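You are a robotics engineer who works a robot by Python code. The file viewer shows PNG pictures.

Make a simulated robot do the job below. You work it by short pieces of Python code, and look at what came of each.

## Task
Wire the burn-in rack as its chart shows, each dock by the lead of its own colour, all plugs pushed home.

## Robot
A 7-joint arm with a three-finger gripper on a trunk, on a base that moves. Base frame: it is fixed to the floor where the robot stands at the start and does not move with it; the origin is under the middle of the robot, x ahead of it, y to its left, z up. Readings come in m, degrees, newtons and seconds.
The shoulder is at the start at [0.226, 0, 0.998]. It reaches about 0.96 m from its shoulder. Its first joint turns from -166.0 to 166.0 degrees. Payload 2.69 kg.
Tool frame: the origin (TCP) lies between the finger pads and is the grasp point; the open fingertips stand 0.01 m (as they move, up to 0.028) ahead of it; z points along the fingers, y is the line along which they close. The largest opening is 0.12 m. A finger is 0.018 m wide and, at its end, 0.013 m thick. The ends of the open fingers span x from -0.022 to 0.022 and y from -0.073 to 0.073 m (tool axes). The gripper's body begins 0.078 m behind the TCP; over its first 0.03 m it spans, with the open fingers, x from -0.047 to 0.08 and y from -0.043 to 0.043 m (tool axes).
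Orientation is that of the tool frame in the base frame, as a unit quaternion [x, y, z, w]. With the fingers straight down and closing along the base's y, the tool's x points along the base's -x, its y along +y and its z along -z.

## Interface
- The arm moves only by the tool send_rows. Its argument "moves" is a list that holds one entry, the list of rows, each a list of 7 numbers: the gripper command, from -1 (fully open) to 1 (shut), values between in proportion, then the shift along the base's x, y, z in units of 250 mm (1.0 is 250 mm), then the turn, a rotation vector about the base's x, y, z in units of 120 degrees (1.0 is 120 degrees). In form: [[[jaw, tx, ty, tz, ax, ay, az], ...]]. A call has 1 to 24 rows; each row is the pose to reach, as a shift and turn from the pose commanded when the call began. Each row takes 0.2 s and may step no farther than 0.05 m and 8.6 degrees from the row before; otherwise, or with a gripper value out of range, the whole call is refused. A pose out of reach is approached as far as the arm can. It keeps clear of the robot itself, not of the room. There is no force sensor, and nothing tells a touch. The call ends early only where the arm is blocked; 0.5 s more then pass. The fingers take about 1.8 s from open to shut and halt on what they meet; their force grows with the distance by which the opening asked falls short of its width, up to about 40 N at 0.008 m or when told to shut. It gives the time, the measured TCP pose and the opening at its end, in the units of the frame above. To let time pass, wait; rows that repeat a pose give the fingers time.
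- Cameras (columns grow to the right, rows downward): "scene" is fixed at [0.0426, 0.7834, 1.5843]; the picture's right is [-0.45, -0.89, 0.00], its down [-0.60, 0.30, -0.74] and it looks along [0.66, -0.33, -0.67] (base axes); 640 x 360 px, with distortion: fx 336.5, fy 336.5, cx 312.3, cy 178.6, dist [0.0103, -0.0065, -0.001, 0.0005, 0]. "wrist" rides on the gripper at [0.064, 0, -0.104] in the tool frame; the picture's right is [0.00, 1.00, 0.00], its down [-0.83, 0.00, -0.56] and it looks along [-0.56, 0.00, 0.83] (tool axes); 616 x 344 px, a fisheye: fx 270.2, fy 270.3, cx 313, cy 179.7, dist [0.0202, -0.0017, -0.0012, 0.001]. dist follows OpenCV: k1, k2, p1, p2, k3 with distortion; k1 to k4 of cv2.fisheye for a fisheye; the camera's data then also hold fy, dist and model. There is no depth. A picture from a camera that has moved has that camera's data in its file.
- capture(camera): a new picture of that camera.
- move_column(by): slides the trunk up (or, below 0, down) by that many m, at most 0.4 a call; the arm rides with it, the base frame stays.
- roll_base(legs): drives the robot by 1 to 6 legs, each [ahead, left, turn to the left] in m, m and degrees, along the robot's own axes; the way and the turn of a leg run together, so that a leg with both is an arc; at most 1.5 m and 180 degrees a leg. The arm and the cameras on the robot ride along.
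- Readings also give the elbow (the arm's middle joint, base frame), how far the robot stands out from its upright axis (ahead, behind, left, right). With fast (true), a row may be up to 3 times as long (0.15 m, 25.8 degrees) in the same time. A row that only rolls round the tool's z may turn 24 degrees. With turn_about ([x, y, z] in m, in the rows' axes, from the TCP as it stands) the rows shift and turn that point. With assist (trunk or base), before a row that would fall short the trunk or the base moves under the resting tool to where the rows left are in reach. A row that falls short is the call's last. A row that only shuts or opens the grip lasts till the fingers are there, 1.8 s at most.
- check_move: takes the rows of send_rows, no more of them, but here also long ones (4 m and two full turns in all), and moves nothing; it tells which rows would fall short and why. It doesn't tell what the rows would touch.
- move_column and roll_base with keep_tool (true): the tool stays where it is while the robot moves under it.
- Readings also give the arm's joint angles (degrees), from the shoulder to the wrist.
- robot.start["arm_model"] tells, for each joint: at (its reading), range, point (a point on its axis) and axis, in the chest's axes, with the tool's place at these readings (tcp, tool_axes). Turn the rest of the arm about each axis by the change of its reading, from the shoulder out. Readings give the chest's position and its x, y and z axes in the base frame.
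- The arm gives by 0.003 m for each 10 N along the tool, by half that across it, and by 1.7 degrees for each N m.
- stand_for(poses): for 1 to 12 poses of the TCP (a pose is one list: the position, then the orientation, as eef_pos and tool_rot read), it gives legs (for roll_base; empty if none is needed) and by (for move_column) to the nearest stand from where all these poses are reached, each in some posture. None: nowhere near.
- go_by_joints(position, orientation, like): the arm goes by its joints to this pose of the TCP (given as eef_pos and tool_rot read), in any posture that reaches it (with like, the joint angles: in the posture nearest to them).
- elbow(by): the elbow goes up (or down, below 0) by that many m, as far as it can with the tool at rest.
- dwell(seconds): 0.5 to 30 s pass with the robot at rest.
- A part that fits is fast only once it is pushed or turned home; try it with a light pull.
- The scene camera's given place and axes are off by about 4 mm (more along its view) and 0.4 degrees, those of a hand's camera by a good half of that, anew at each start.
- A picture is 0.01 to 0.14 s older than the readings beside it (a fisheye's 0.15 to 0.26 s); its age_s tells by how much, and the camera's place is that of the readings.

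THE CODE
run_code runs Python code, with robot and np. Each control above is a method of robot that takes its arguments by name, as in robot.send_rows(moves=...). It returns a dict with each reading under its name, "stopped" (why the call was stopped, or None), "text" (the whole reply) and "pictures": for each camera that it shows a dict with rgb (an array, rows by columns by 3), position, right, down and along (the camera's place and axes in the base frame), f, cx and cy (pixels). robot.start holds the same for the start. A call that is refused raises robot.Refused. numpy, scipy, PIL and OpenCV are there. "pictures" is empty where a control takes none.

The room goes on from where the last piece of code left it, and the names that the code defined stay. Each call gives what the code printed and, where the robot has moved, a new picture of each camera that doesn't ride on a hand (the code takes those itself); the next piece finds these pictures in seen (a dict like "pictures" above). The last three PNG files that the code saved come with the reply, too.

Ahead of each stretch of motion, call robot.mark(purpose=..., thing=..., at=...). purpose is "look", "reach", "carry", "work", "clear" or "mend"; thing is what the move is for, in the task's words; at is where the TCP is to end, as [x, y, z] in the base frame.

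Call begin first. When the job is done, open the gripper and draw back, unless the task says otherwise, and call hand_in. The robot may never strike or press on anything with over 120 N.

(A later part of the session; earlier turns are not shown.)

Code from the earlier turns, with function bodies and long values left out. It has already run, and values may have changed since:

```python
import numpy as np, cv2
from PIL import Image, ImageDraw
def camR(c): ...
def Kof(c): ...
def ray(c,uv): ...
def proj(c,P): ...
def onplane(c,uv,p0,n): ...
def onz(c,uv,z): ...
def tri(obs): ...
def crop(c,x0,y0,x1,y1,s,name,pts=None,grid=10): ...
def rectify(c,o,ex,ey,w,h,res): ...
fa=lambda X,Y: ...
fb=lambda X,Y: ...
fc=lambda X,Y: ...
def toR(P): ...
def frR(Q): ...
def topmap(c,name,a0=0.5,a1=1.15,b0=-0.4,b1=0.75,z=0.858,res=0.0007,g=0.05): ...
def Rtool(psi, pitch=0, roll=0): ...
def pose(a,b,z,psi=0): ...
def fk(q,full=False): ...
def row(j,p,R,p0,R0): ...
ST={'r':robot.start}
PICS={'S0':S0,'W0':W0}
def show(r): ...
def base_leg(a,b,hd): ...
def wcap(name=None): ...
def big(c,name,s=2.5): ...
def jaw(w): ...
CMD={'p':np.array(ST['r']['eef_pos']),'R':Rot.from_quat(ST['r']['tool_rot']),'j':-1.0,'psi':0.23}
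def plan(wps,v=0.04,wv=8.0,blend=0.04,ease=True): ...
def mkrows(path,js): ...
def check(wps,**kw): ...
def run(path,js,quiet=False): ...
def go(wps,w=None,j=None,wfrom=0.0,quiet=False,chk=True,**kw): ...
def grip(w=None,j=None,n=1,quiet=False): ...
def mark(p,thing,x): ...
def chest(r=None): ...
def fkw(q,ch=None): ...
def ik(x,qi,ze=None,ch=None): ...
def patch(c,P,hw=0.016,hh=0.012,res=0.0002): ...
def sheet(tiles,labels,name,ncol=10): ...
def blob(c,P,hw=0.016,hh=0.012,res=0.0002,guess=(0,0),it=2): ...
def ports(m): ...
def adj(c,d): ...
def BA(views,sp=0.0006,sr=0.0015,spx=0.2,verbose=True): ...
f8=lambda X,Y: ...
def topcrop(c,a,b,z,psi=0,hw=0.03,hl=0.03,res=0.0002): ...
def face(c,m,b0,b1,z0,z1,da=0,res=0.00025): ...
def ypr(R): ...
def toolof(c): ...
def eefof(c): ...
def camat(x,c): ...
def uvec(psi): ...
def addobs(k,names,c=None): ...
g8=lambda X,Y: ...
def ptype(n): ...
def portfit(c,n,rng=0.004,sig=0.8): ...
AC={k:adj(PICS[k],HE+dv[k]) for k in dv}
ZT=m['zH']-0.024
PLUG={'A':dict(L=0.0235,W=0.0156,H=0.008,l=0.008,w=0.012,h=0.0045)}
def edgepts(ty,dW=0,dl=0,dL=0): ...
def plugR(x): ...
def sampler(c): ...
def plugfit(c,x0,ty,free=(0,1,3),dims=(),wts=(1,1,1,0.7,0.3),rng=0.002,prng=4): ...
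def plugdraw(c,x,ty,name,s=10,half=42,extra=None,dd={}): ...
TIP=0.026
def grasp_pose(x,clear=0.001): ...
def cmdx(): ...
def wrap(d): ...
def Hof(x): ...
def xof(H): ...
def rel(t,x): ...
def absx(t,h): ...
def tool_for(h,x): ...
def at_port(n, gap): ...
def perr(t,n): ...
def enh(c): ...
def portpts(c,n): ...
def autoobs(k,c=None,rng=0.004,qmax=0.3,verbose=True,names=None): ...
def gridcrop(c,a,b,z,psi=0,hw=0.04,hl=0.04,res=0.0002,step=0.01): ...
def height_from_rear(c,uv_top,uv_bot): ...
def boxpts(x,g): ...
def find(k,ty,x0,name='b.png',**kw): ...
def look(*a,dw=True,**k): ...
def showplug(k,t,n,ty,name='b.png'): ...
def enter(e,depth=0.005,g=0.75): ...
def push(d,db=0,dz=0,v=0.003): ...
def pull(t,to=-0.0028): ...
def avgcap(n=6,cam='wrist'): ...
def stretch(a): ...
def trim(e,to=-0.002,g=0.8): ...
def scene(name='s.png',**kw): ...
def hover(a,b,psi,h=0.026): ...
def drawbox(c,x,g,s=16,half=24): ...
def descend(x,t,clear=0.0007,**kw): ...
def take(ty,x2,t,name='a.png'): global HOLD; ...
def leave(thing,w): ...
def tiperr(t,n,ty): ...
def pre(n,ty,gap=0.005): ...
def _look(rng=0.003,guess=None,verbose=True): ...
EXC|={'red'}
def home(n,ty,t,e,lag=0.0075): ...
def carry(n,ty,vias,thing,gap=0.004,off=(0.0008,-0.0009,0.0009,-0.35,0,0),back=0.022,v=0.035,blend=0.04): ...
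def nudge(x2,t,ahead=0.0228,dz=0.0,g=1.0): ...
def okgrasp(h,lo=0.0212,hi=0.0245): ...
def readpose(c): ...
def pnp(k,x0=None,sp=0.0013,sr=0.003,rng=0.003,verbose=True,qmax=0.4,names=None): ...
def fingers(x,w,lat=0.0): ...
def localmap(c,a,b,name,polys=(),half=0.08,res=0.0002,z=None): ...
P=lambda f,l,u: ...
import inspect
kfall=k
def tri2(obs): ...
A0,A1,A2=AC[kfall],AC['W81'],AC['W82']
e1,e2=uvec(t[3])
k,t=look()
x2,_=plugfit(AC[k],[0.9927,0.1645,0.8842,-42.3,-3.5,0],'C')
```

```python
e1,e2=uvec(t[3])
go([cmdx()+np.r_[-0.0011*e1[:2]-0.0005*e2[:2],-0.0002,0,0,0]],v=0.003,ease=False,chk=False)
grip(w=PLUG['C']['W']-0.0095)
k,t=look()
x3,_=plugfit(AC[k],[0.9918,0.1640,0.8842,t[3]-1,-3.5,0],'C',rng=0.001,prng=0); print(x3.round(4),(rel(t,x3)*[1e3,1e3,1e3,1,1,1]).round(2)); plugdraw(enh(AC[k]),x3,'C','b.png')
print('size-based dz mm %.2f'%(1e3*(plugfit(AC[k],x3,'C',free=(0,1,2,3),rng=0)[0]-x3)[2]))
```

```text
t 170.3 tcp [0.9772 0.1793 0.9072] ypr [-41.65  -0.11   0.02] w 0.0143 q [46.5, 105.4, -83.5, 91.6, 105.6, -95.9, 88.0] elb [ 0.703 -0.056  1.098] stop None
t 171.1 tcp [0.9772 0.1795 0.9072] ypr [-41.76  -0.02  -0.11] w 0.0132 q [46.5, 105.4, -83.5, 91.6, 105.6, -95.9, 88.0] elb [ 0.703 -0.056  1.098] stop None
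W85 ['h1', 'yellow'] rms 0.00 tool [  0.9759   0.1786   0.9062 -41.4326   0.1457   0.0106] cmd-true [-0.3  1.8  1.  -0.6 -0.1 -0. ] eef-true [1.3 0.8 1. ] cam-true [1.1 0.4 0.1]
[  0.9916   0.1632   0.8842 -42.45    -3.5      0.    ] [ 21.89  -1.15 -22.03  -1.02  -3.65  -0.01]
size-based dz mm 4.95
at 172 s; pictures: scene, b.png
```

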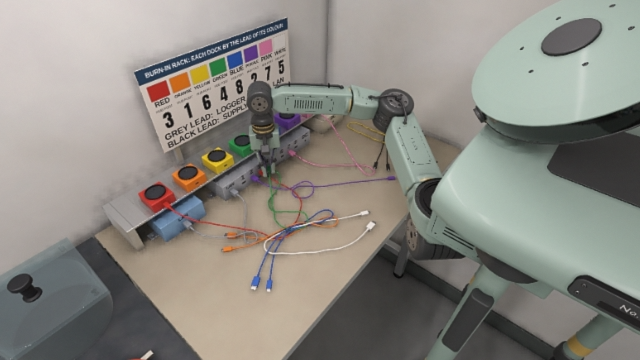

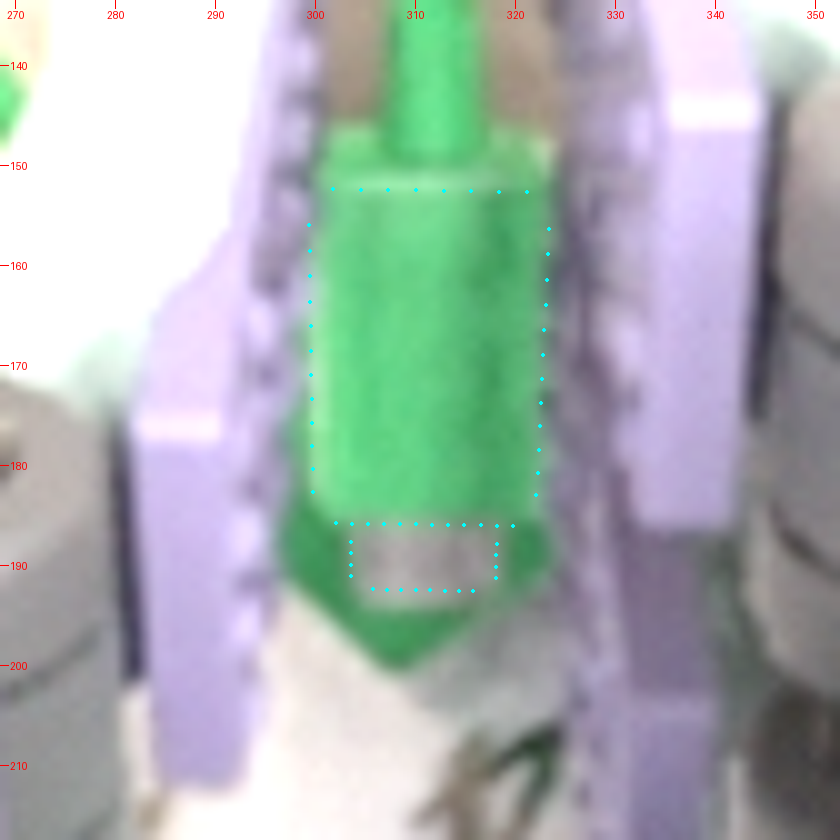

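```python
print([ (kk,ST['r'][kk]) for kk in ST['r'] if 'open' in kk or 'grip' in kk or 'width' in kk])
keys=list(PICS.keys()); print(keys)
tiles=[];labs=[]
for kk in keys:
    im=PICS[kk]['rgb']
    if im.shape[0]!=344: continue
    tiles.append(np.array(Image.fromarray(im[130:215,275:350]).resize((113,128),Image.BICUBIC))); labs.append(kk)
sheet(tiles,labs,'a.png',ncol=13)
```

```text
[('gripper_width', 0.0132)]
['S0', 'W0', 'W1', 'W2', 'W3', 'W4', 'W4b', 'W5a', 'W5', 'W6', 'W7', 'W8', 'W9', 'W10', 'W11', 'W12', 'W13', 'W14', 'W15', 'W16', 'W17', 'W18', 'W19', 'W20', 'W21', 'W22', 'W23', 'W24', 'W25', 'W26', 'W27', 'W28', 'W29', 'W30', 'W31', 'W32', 'W33', 'W34', 'W35', 'W36', 'W37', 'W38', 'W39', 'W40', 'W41', 'W42', 'W43', 'W44', 'W45', 'W46', 'W47', 'W48', 'W49', 'W50', 'W51', 'W52', 'W53', 'W54', 'W55', 'W56', 'W57', 'W58', 'W59', 'W60', 'W61', 'W62', 'W63', 'W64', 'W65', 'W66', 'W67', 'W68', 'W69', 'W70', 'W71', 'W72', 'W73', 'W74', 'W75', 'W76', 'W77', 'W78', 'W79', 'W80', 'W81', 'W82', 'W83', 'W84', 'W85']
at 172 s; pictures: a.png
```

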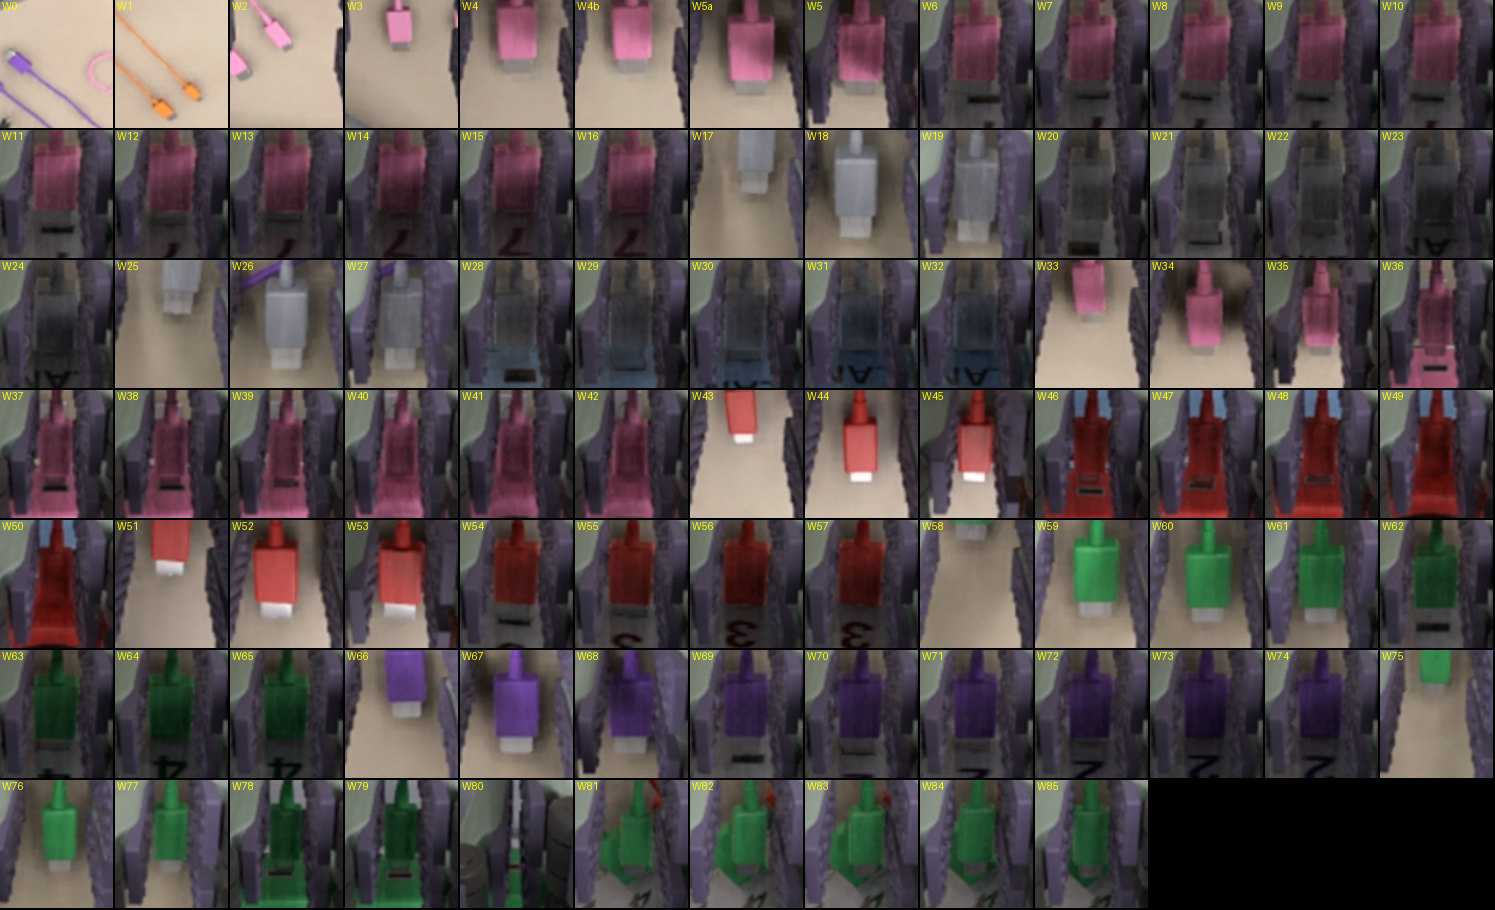

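```python
tiles=[];labs=[]
for kk in ['W35','W45','W77','W79','W85']:
    im=PICS[kk]['rgb'][135:205,292:332].astype(float); im=np.clip(im/np.percentile(im,97),0,1)**0.7*255
    T=Image.fromarray(im.astype(np.uint8)).resize((320,560),Image.BICUBIC); d=ImageDraw.Draw(T)
    for rr in range(140,205,5): d.line([(0,(rr-135+.5)*8),(10,(rr-135+.5)*8)],fill=(255,255,0)); d.text((12,(rr-135+.5)*8-5),str(rr),fill=(255,255,0))
    tiles.append(np.array(T)); labs.append(kk)
sheet(tiles,labs,'a.png',ncol=5)
```

```text
at 172 s; pictures: a.png
```

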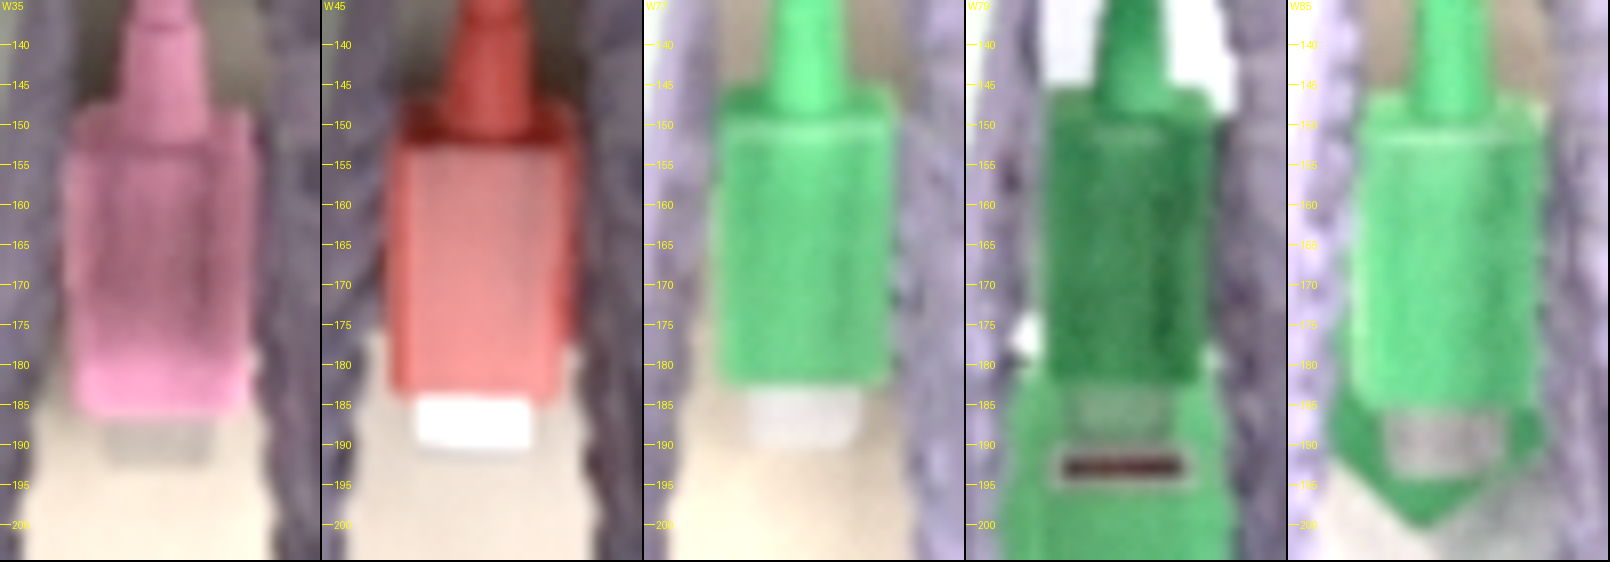

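```python
HOLD=np.array([0.0217,-0.0009,-0.0214,-0.2,-3.5,0])
c0=cmdx()
Tp=pre('green','C',0.004); print(Tp)
def carry2(n,ty,vias,thing,purpose='carry',gap=0.004,off=(0.0008,-0.0009,0.0009,-0.35,0,0),back=0.022,v=0.035,blend=0.04):
    Tp=pre(n,ty,gap); Tc=Tp+np.array(off); mark(purpose,thing,Tp+[gap+PLUG[ty]['l'],0,0,0,0,0])
    wps=list(vias)+[Tc+[-back,0,0.001,0,0,0],Tc+[-0.006,0,0,0,0,0]]
    tx=check(wps+[Tc+[0.025,0,0,0,0,0]],v=v,blend=blend)
    if 'every row is in reach' not in tx: raise RuntimeError(tx)
    path=np.r_[plan(wps,v=v,blend=blend),[Tc+[-0.003,0,0,0,0,0]],[Tc]]
    run(path,[CMD['j']]*len(path)); EXC.add(n)
    k,t=look(); e=tiperr(t,n,ty); showplug(k,t,n,ty); big(PICS[k],'c.png'); mark('work',thing,Tp+[gap+PLUG[ty]['l'],0,0,0,0,0])
    return k,t,e
k,t,e=carry2('green','C',[c0+[-0.004,0.001,0.012,0,0,0],[0.969,0.187,0.95,-14,2,0]],'green lead, small plug',purpose='mend',v=0.02,blend=0.015)
```

```text
[ 0.99905611  0.19169441  0.96912114  0.20037373  3.49997865 -0.0122325 ]
t 174.1 tcp [1.0002 0.1911 0.9692] ypr [-0.5  -3.62 -0.03] w 0.0132 q [42.3, 107.4, -77.9, 84.4, 104.0, -100.6, 45.2] elb [ 0.717 -0.032  1.112] stop None
W86 ['hDC', 'sDC', 'h1', 'orange', 'yellow', 'h5', 'blue', 'h6', 'purple', 'h8'] rms 0.08 tool [1.0009 0.1926 0.9682 0.0934 3.7138 0.1586] cmd-true [-1.1 -1.8  1.8 -0.2 -0.2 -0.2] eef-true [ 1.  -1.3  1.2] cam-true [ 1.  -0.8  1.1]
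tip vs green a -2.07  b 0.93  z -0.80 mm  ypr [-0.1   0.21  0.17]
at 175 s; pictures: scene, b.png, c.png
```

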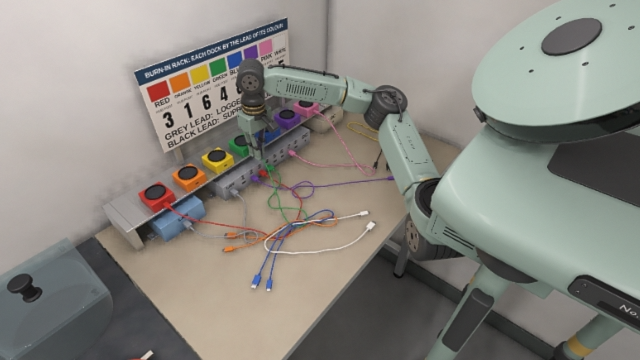

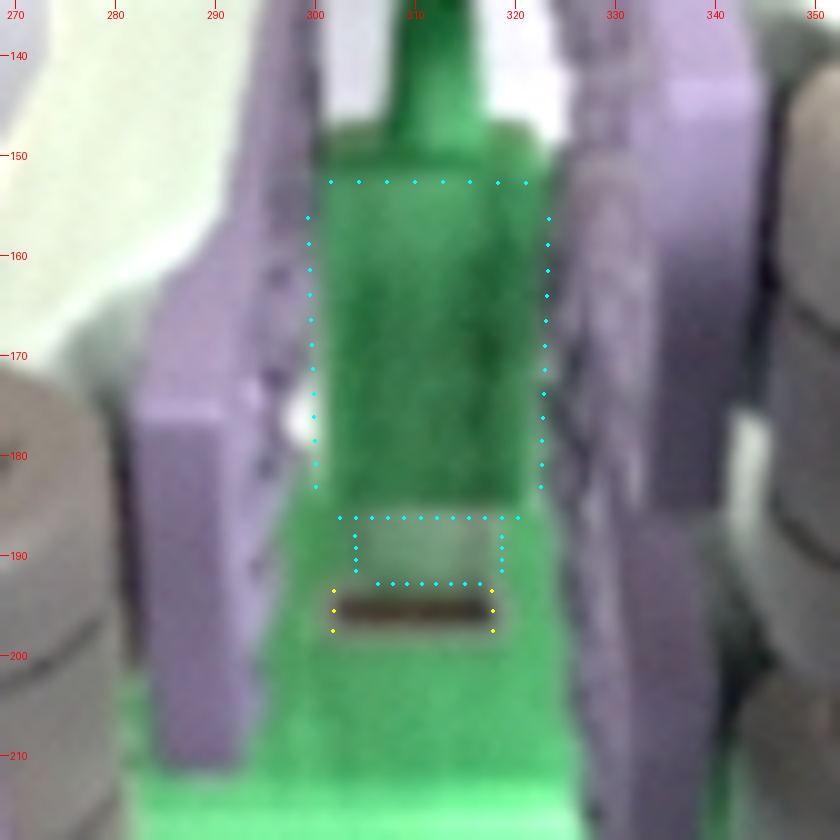

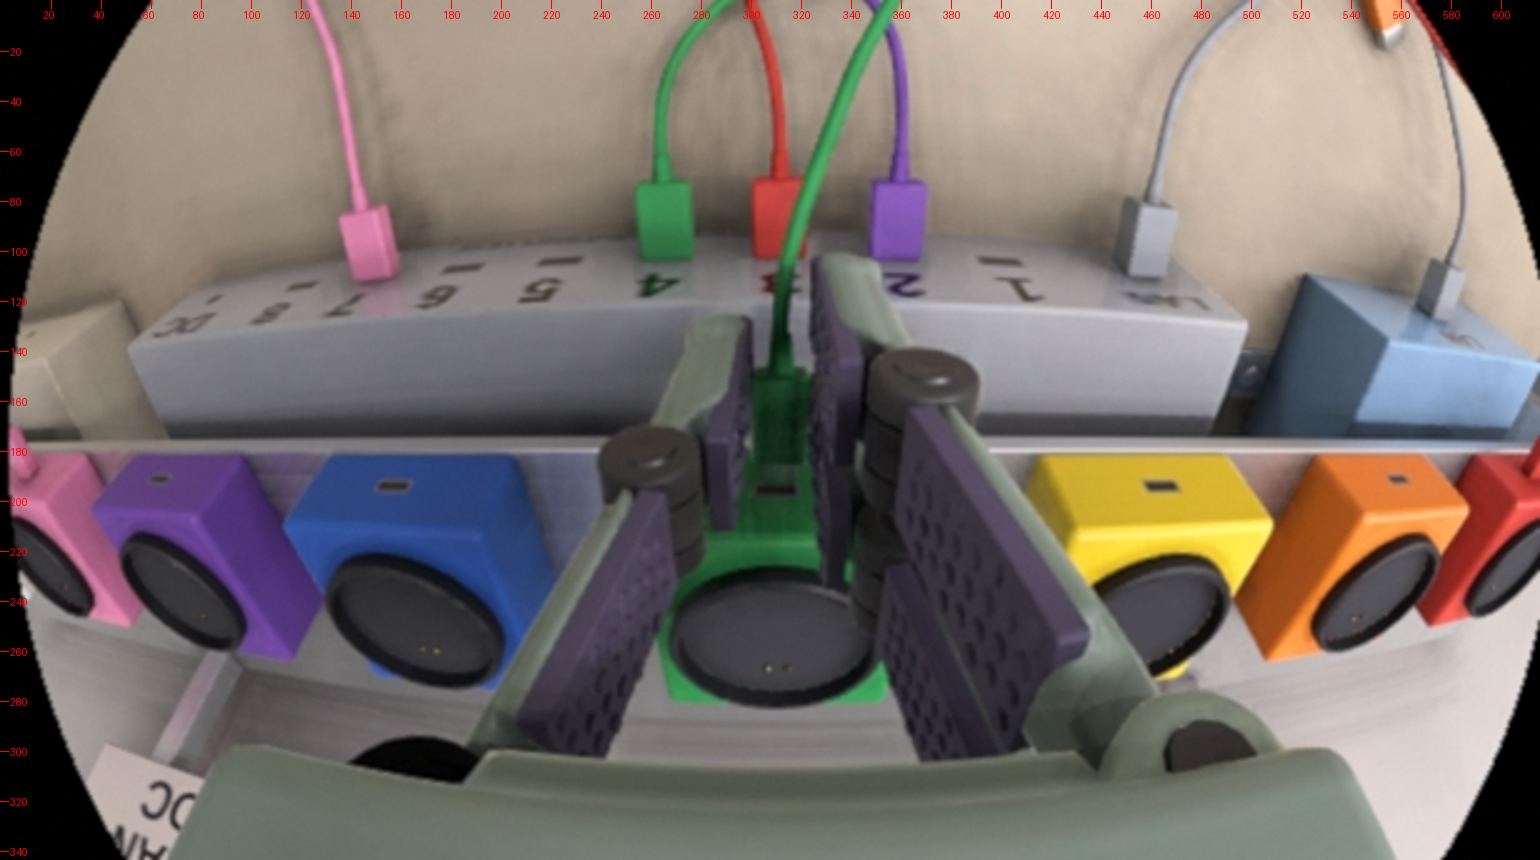

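```python
enter(np.array([e[0],0.0001,-0.0004]),depth=0.0028,g=1.0)
k,t=look(); e=tiperr(t,'green','C'); showplug(k,t,'green','C')
```

```text
t 175.5 tcp [1.0048 0.1904 0.9691] ypr [ 0.08 -3.28  0.03] w 0.0132 q [41.8, 107.2, -78.0, 83.1, 103.8, -101.1, 44.0] elb [ 0.72  -0.028  1.112] stop None
W87 ['hDC', 'h1', 'orange', 'yellow', 'h5', 'blue', 'h6', 'purple', 'h8'] rms 0.07 tool [1.0042 0.1912 0.9689 0.4383 3.3836 0.1994] cmd-true [ 0.5 -0.5  1.6 -0.6  0.1 -0.2] eef-true [ 0.6 -0.8  0.2] cam-true [ 0.6 -1.5 -0.2]
tip vs green a 1.13  b -0.28  z -0.32 mm  ypr [ 0.25 -0.12  0.21]
at 176 s; pictures: scene, b.png
```

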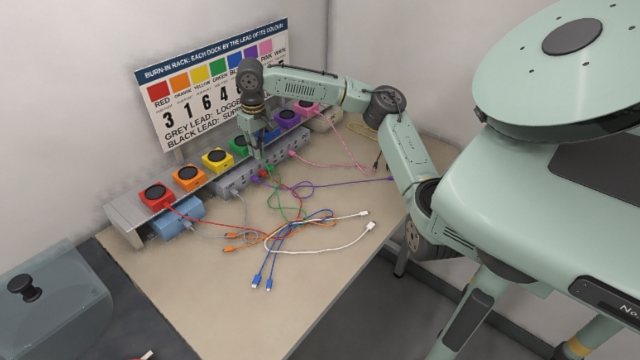

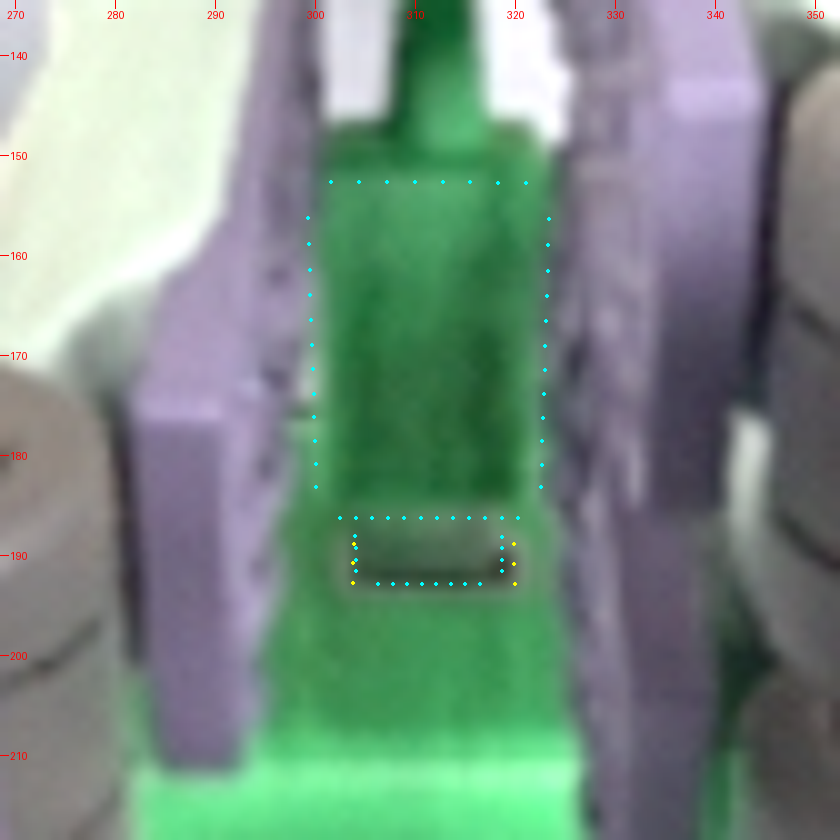

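```python
k,t,e,ok=home('green','C',t,e)
```

```text
t 176.6 tcp [1.0056 0.1911 0.9698] ypr [ 0.09 -2.92 -0.02] w 0.0132 q [41.1, 107.2, -78.2, 81.9, 103.8, -101.5, 43.5] elb [ 0.721 -0.028  1.112] stop None
advanced 0.9 mm
W88 ['hDC', 'h1', 'orange', 'yellow', 'h5', 'blue', 'h6', 'purple', 'h8'] rms 0.09 tool [1.0066 0.1918 0.9691 0.4355 3.029  0.1287] cmd-true [ 2.6 -1.1  1.4 -0.6  0.5 -0.1] eef-true [-0.9 -0.6  0.7] cam-true [ 1.2 -1.5  1.5]
tip vs green a 3.43  b 0.23  z -0.30 mm  ypr [ 0.24 -0.47  0.14]
t 178.0 tcp [1.0099 0.1908 0.9691] ypr [ 0.31 -2.31 -0.13] w 0.0132 q [40.0, 107.1, -78.5, 80.1, 103.7, -102.1, 42.6] elb [ 0.727 -0.018  1.11 ] stop None
W89 ['hDC', 'h1', 'orange', 'yellow', 'h5', 'blue', 'h6', 'purple', 'h8'] rms 0.05 tool [1.0102 0.1918 0.9697 0.6075 2.369  0.0422] cmd-true [ 6.5 -1.1  0.7 -0.8  1.1 -0.1] eef-true [-0.3 -1.  -0.6] cam-true [ 0.5 -0.1  0.8]
tip vs green a 6.75  b 0.33  z 0.02 mm  ypr [ 0.41 -1.13  0.05]
t 179.1 tcp [1.0094 0.1902 0.9706] ypr [ 0.08 -3.64  0.07] w 0.0132 q [41.3, 107.0, -77.8, 82.4, 103.1, -101.1, 43.6] elb [ 0.72  -0.028  1.113] stop None
W90 ['hDC', 'h1', 'orange', 'yellow', 'h5', 'blue', 'h6', 'purple', 'h8'] rms 0.05 tool [1.0094 0.1917 0.969  0.4109 3.8508 0.2182] cmd-true [-1.7 -1.   1.4 -0.6 -0.4 -0.2] eef-true [-0.1 -1.5  1.6] cam-true [0.4 0.  0.2]
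tip vs green a 6.46  b 0.21  z 0.07 mm  ypr [0.22 0.35 0.23]
HOME and fast
at 180 s; pictures: scene, b.png
```

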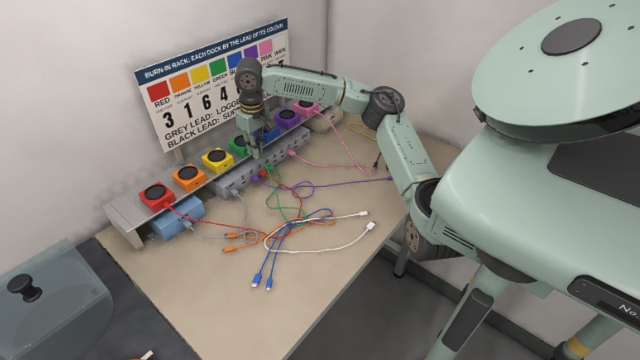

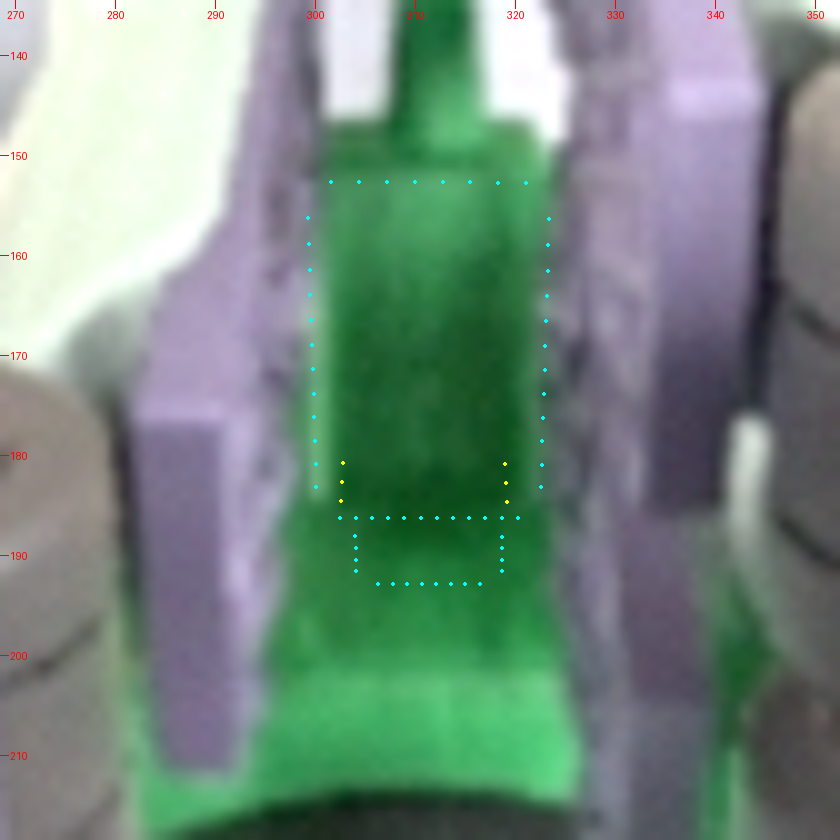

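```python
c0=leave('green lead, small plug',0.025)
Hh=hover(0.893,0.414,30,h=0.085)
wps=[c0+[-0.006,0,0.025,0,0,0],[0.96,0.26,1.0,10,0,0],Hh]
print(Hh); check(wps)
mark('reach','orange lead, big plug',hover(0.893,0.414,30,h=0))
go(wps,v=0.04,blend=0.03)
k,t=look(); big(PICS[k],'a.png')
S=scene('s.png',a0=0.56,a1=1.06,b0=-0.05,b1=0.52,res=0.0005,g=0.05)
localmap(AC[k],0.85,0.39,'b.png',half=0.11,res=0.0002)
```

```text
[ 0.87317783  0.40313301  0.9632942  30.          0.          0.        ]
t 182.5 tcp [0.8731 0.4049 0.9646] ypr [29.85  0.05 -0.36] w 0.0255 q [23.2, 108.3, -75.9, 97.4, 110.2, -101.2, 48.0] elb [0.768 0.072 1.117] stop None
W91 ['h1', 'yellow', 'h5'] rms 0.01 tool [ 0.8729  0.4066  0.9639 30.3674 -0.0336  0.1205] cmd-true [ 0.2 -3.5 -0.6 -0.4  0.  -0.1] eef-true [ 0.3 -1.7  0.8] cam-true [ 0.9 -1.5  1. ]
at 183 s; pictures: scene, a.png, s.png, b.png
```

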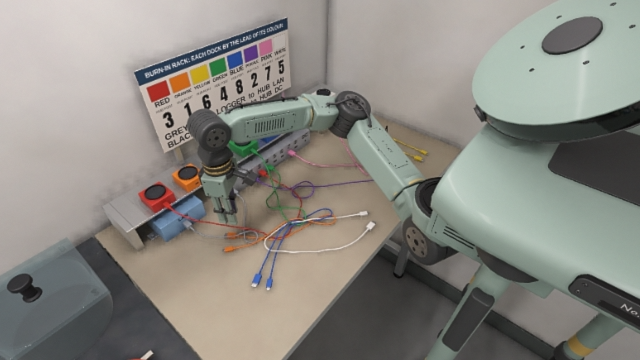

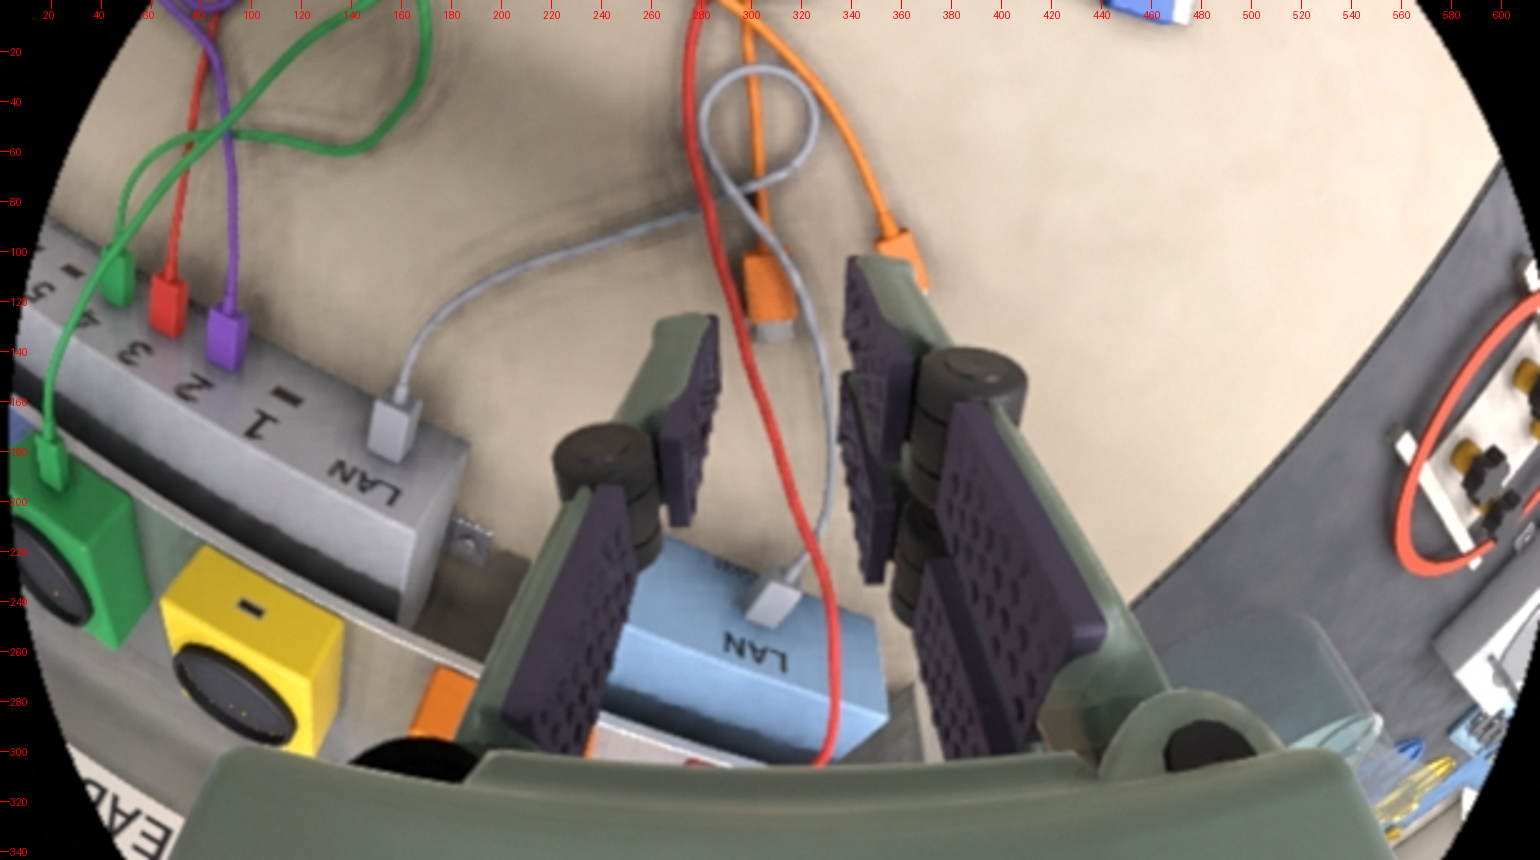

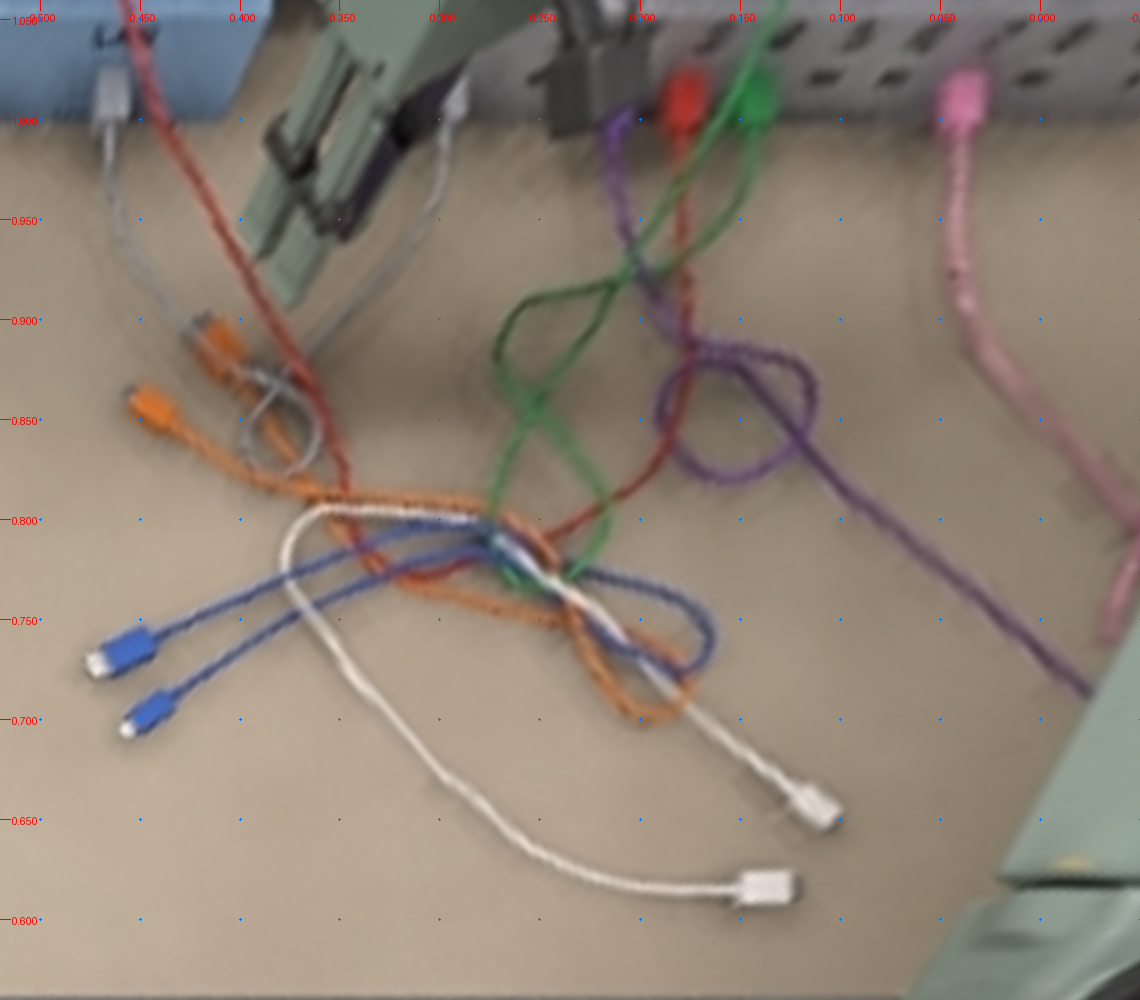

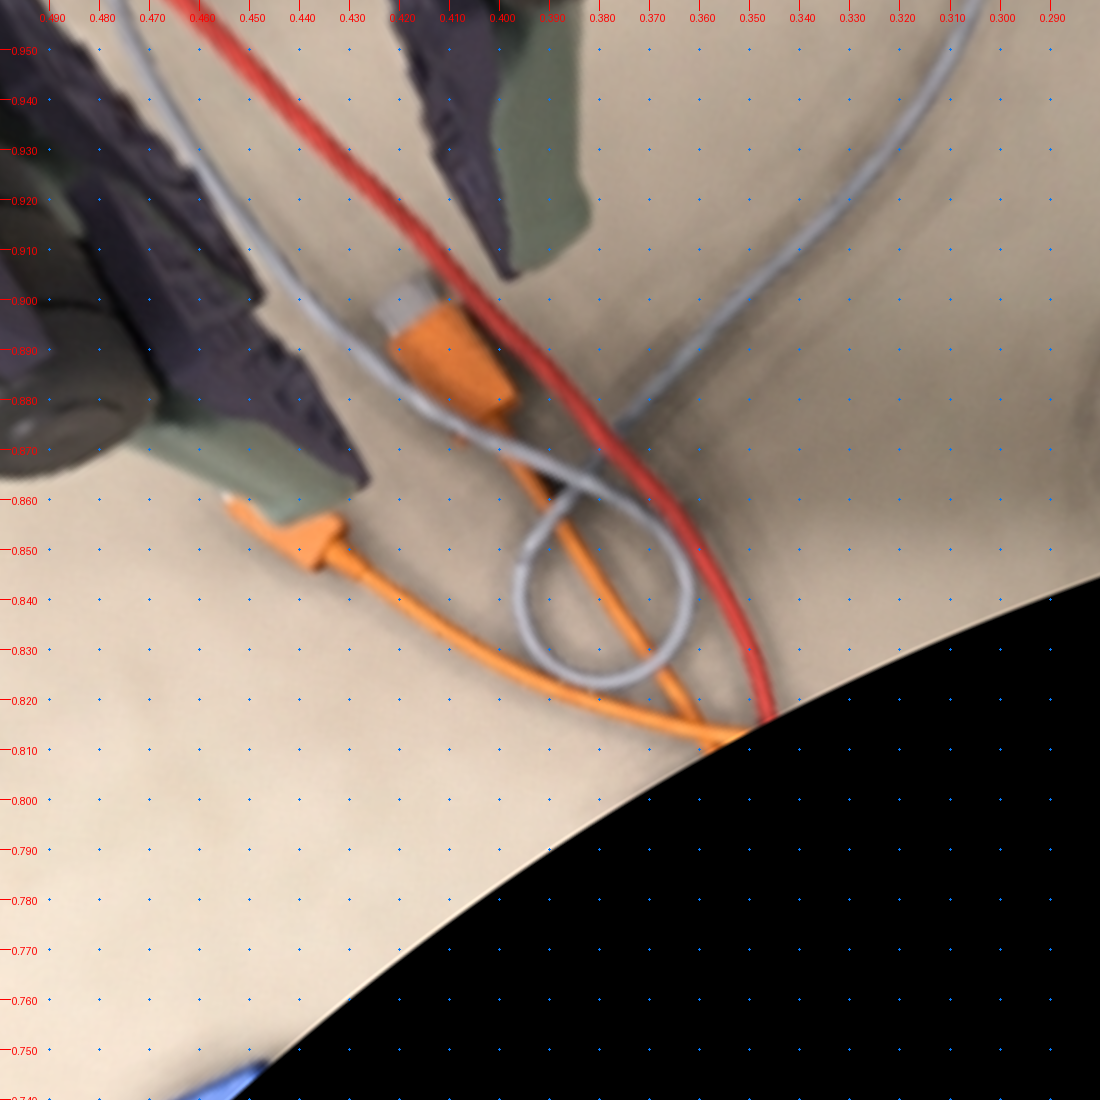

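```python
Hh=np.array([0.712,0.341,ZT+TIP+0.06,18,0,0])
mark('reach','white lead',[0.712,0.341,ZT+TIP,18,0,0])
go([[0.79,0.372,0.965,24,0,0],Hh],w=0.03,v=0.04,blend=0.03)
k,t=look(); big(PICS[k],'a.png')
S=scene('s.png',a0=0.5,a1=1.1,b0=-0.4,b1=0.8,res=0.0008,g=0.05)
localmap(AC[k],0.77,0.28,'b.png',half=0.125,res=0.00022)
```

```text
t 184.6 tcp [0.7109 0.3398 0.9405] ypr [17.99 -0.13 -0.3 ] w 0.0297 q [39.8, 109.9, -65.6, 131.0, 120.7, -94.3, 78.1] elb [ 0.717 -0.017  1.133] stop None
W92 ['hDC', 'h5', 'blue', 'h6', 'h8'] rms 0.04 tool [ 0.7107  0.3432  0.9403 18.4035  0.0309 -0.1049] cmd-true [ 1.3 -2.2 -2.  -0.4 -0.   0.1] eef-true [ 0.5 -3.2  0.1] cam-true [ 1.3 -1.9 -0.2]
at 185 s; pictures: scene, a.png, s.png, b.png
```

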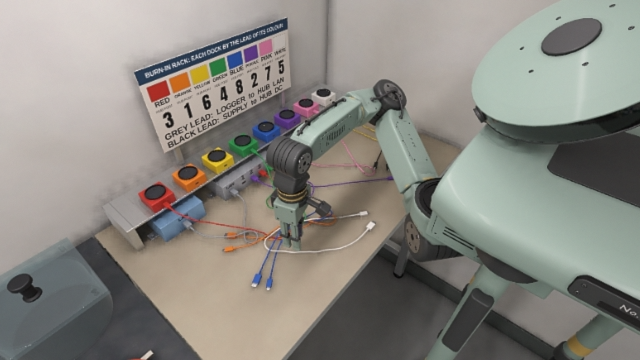

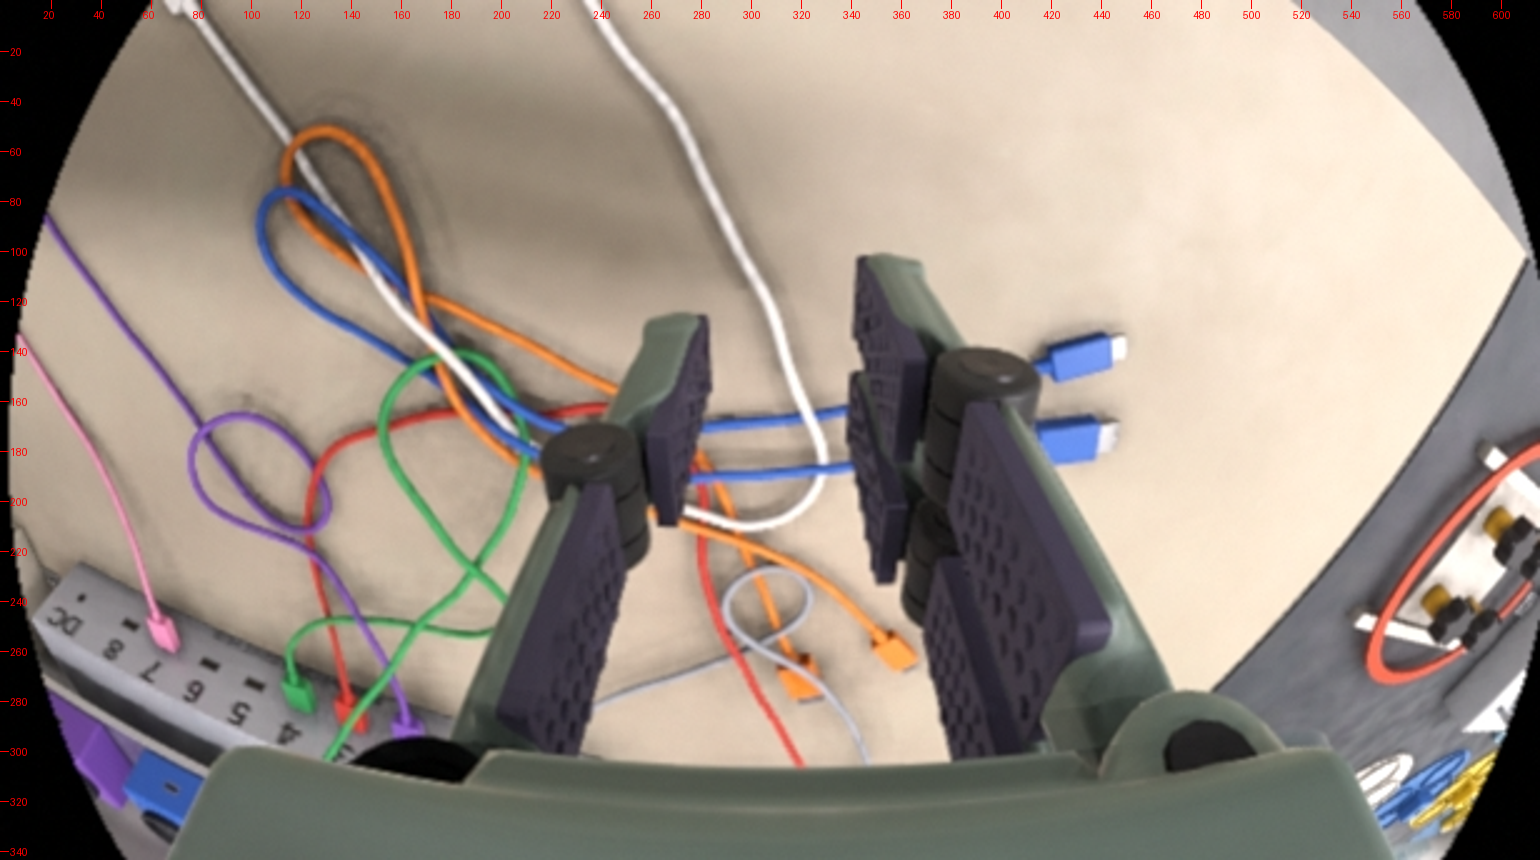

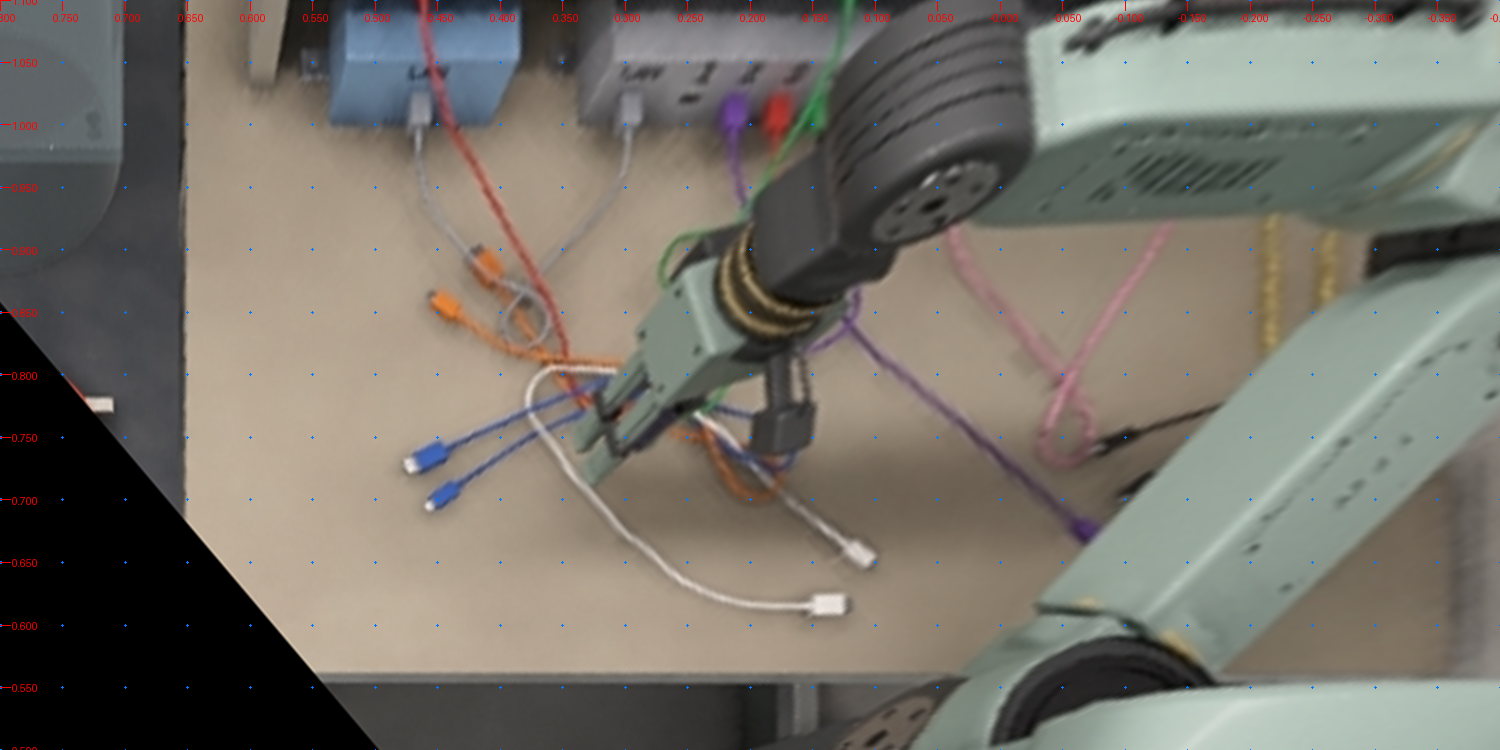

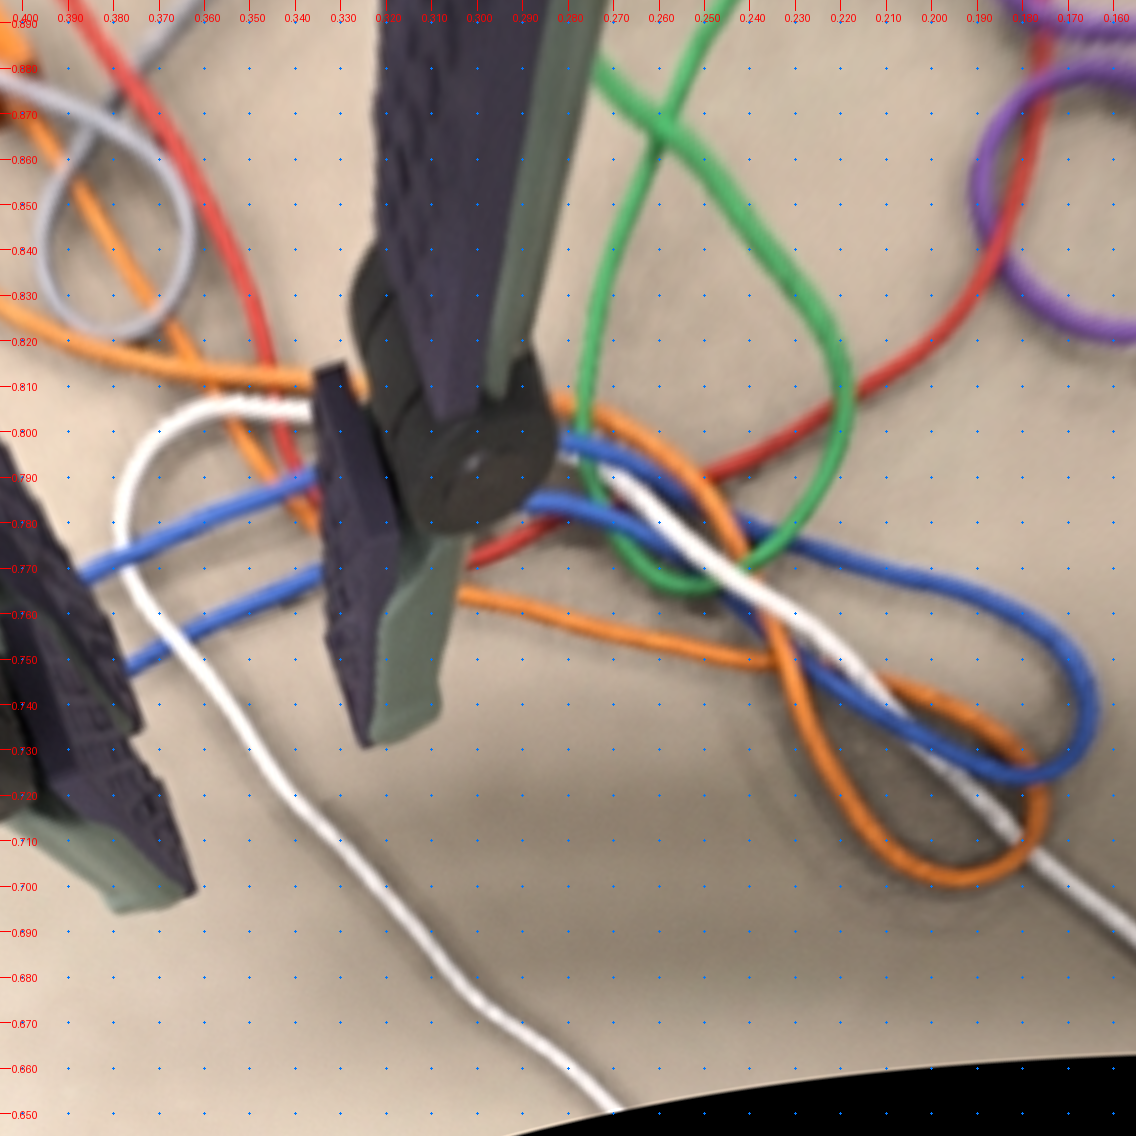

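```python
G=np.array([0.705,0.3255,ZT+TIP+0.0012,38,0,0])
pullw=[[0.68,0.39,0.915,38,0,0],[0.655,0.47,0.99,38,0,0],[0.655,0.47,1.12,38,0,0],[0.68,0.42,1.26,30,-10,0],[0.70,0.34,1.345,20,-20,0]]
print(check([G]+pullw,v=0.045))
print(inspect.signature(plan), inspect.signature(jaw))
go([G+[0,0,0.02,-3,0,0],G],w=0.02,v=0.025,blend=0.012)
k,t=look(); big(PICS[k],'a.png')
```

```text
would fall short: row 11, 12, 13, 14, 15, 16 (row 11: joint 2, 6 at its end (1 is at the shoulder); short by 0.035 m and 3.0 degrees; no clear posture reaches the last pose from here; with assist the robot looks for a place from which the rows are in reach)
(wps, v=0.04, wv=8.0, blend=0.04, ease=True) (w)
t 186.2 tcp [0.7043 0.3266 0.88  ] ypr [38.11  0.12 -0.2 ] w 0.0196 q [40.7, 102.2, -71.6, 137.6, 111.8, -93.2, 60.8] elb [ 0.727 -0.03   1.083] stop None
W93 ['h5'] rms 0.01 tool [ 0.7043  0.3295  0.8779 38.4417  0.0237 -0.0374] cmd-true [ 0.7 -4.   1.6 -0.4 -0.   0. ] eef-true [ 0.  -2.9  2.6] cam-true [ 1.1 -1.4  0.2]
at 187 s; pictures: scene, a.png
```

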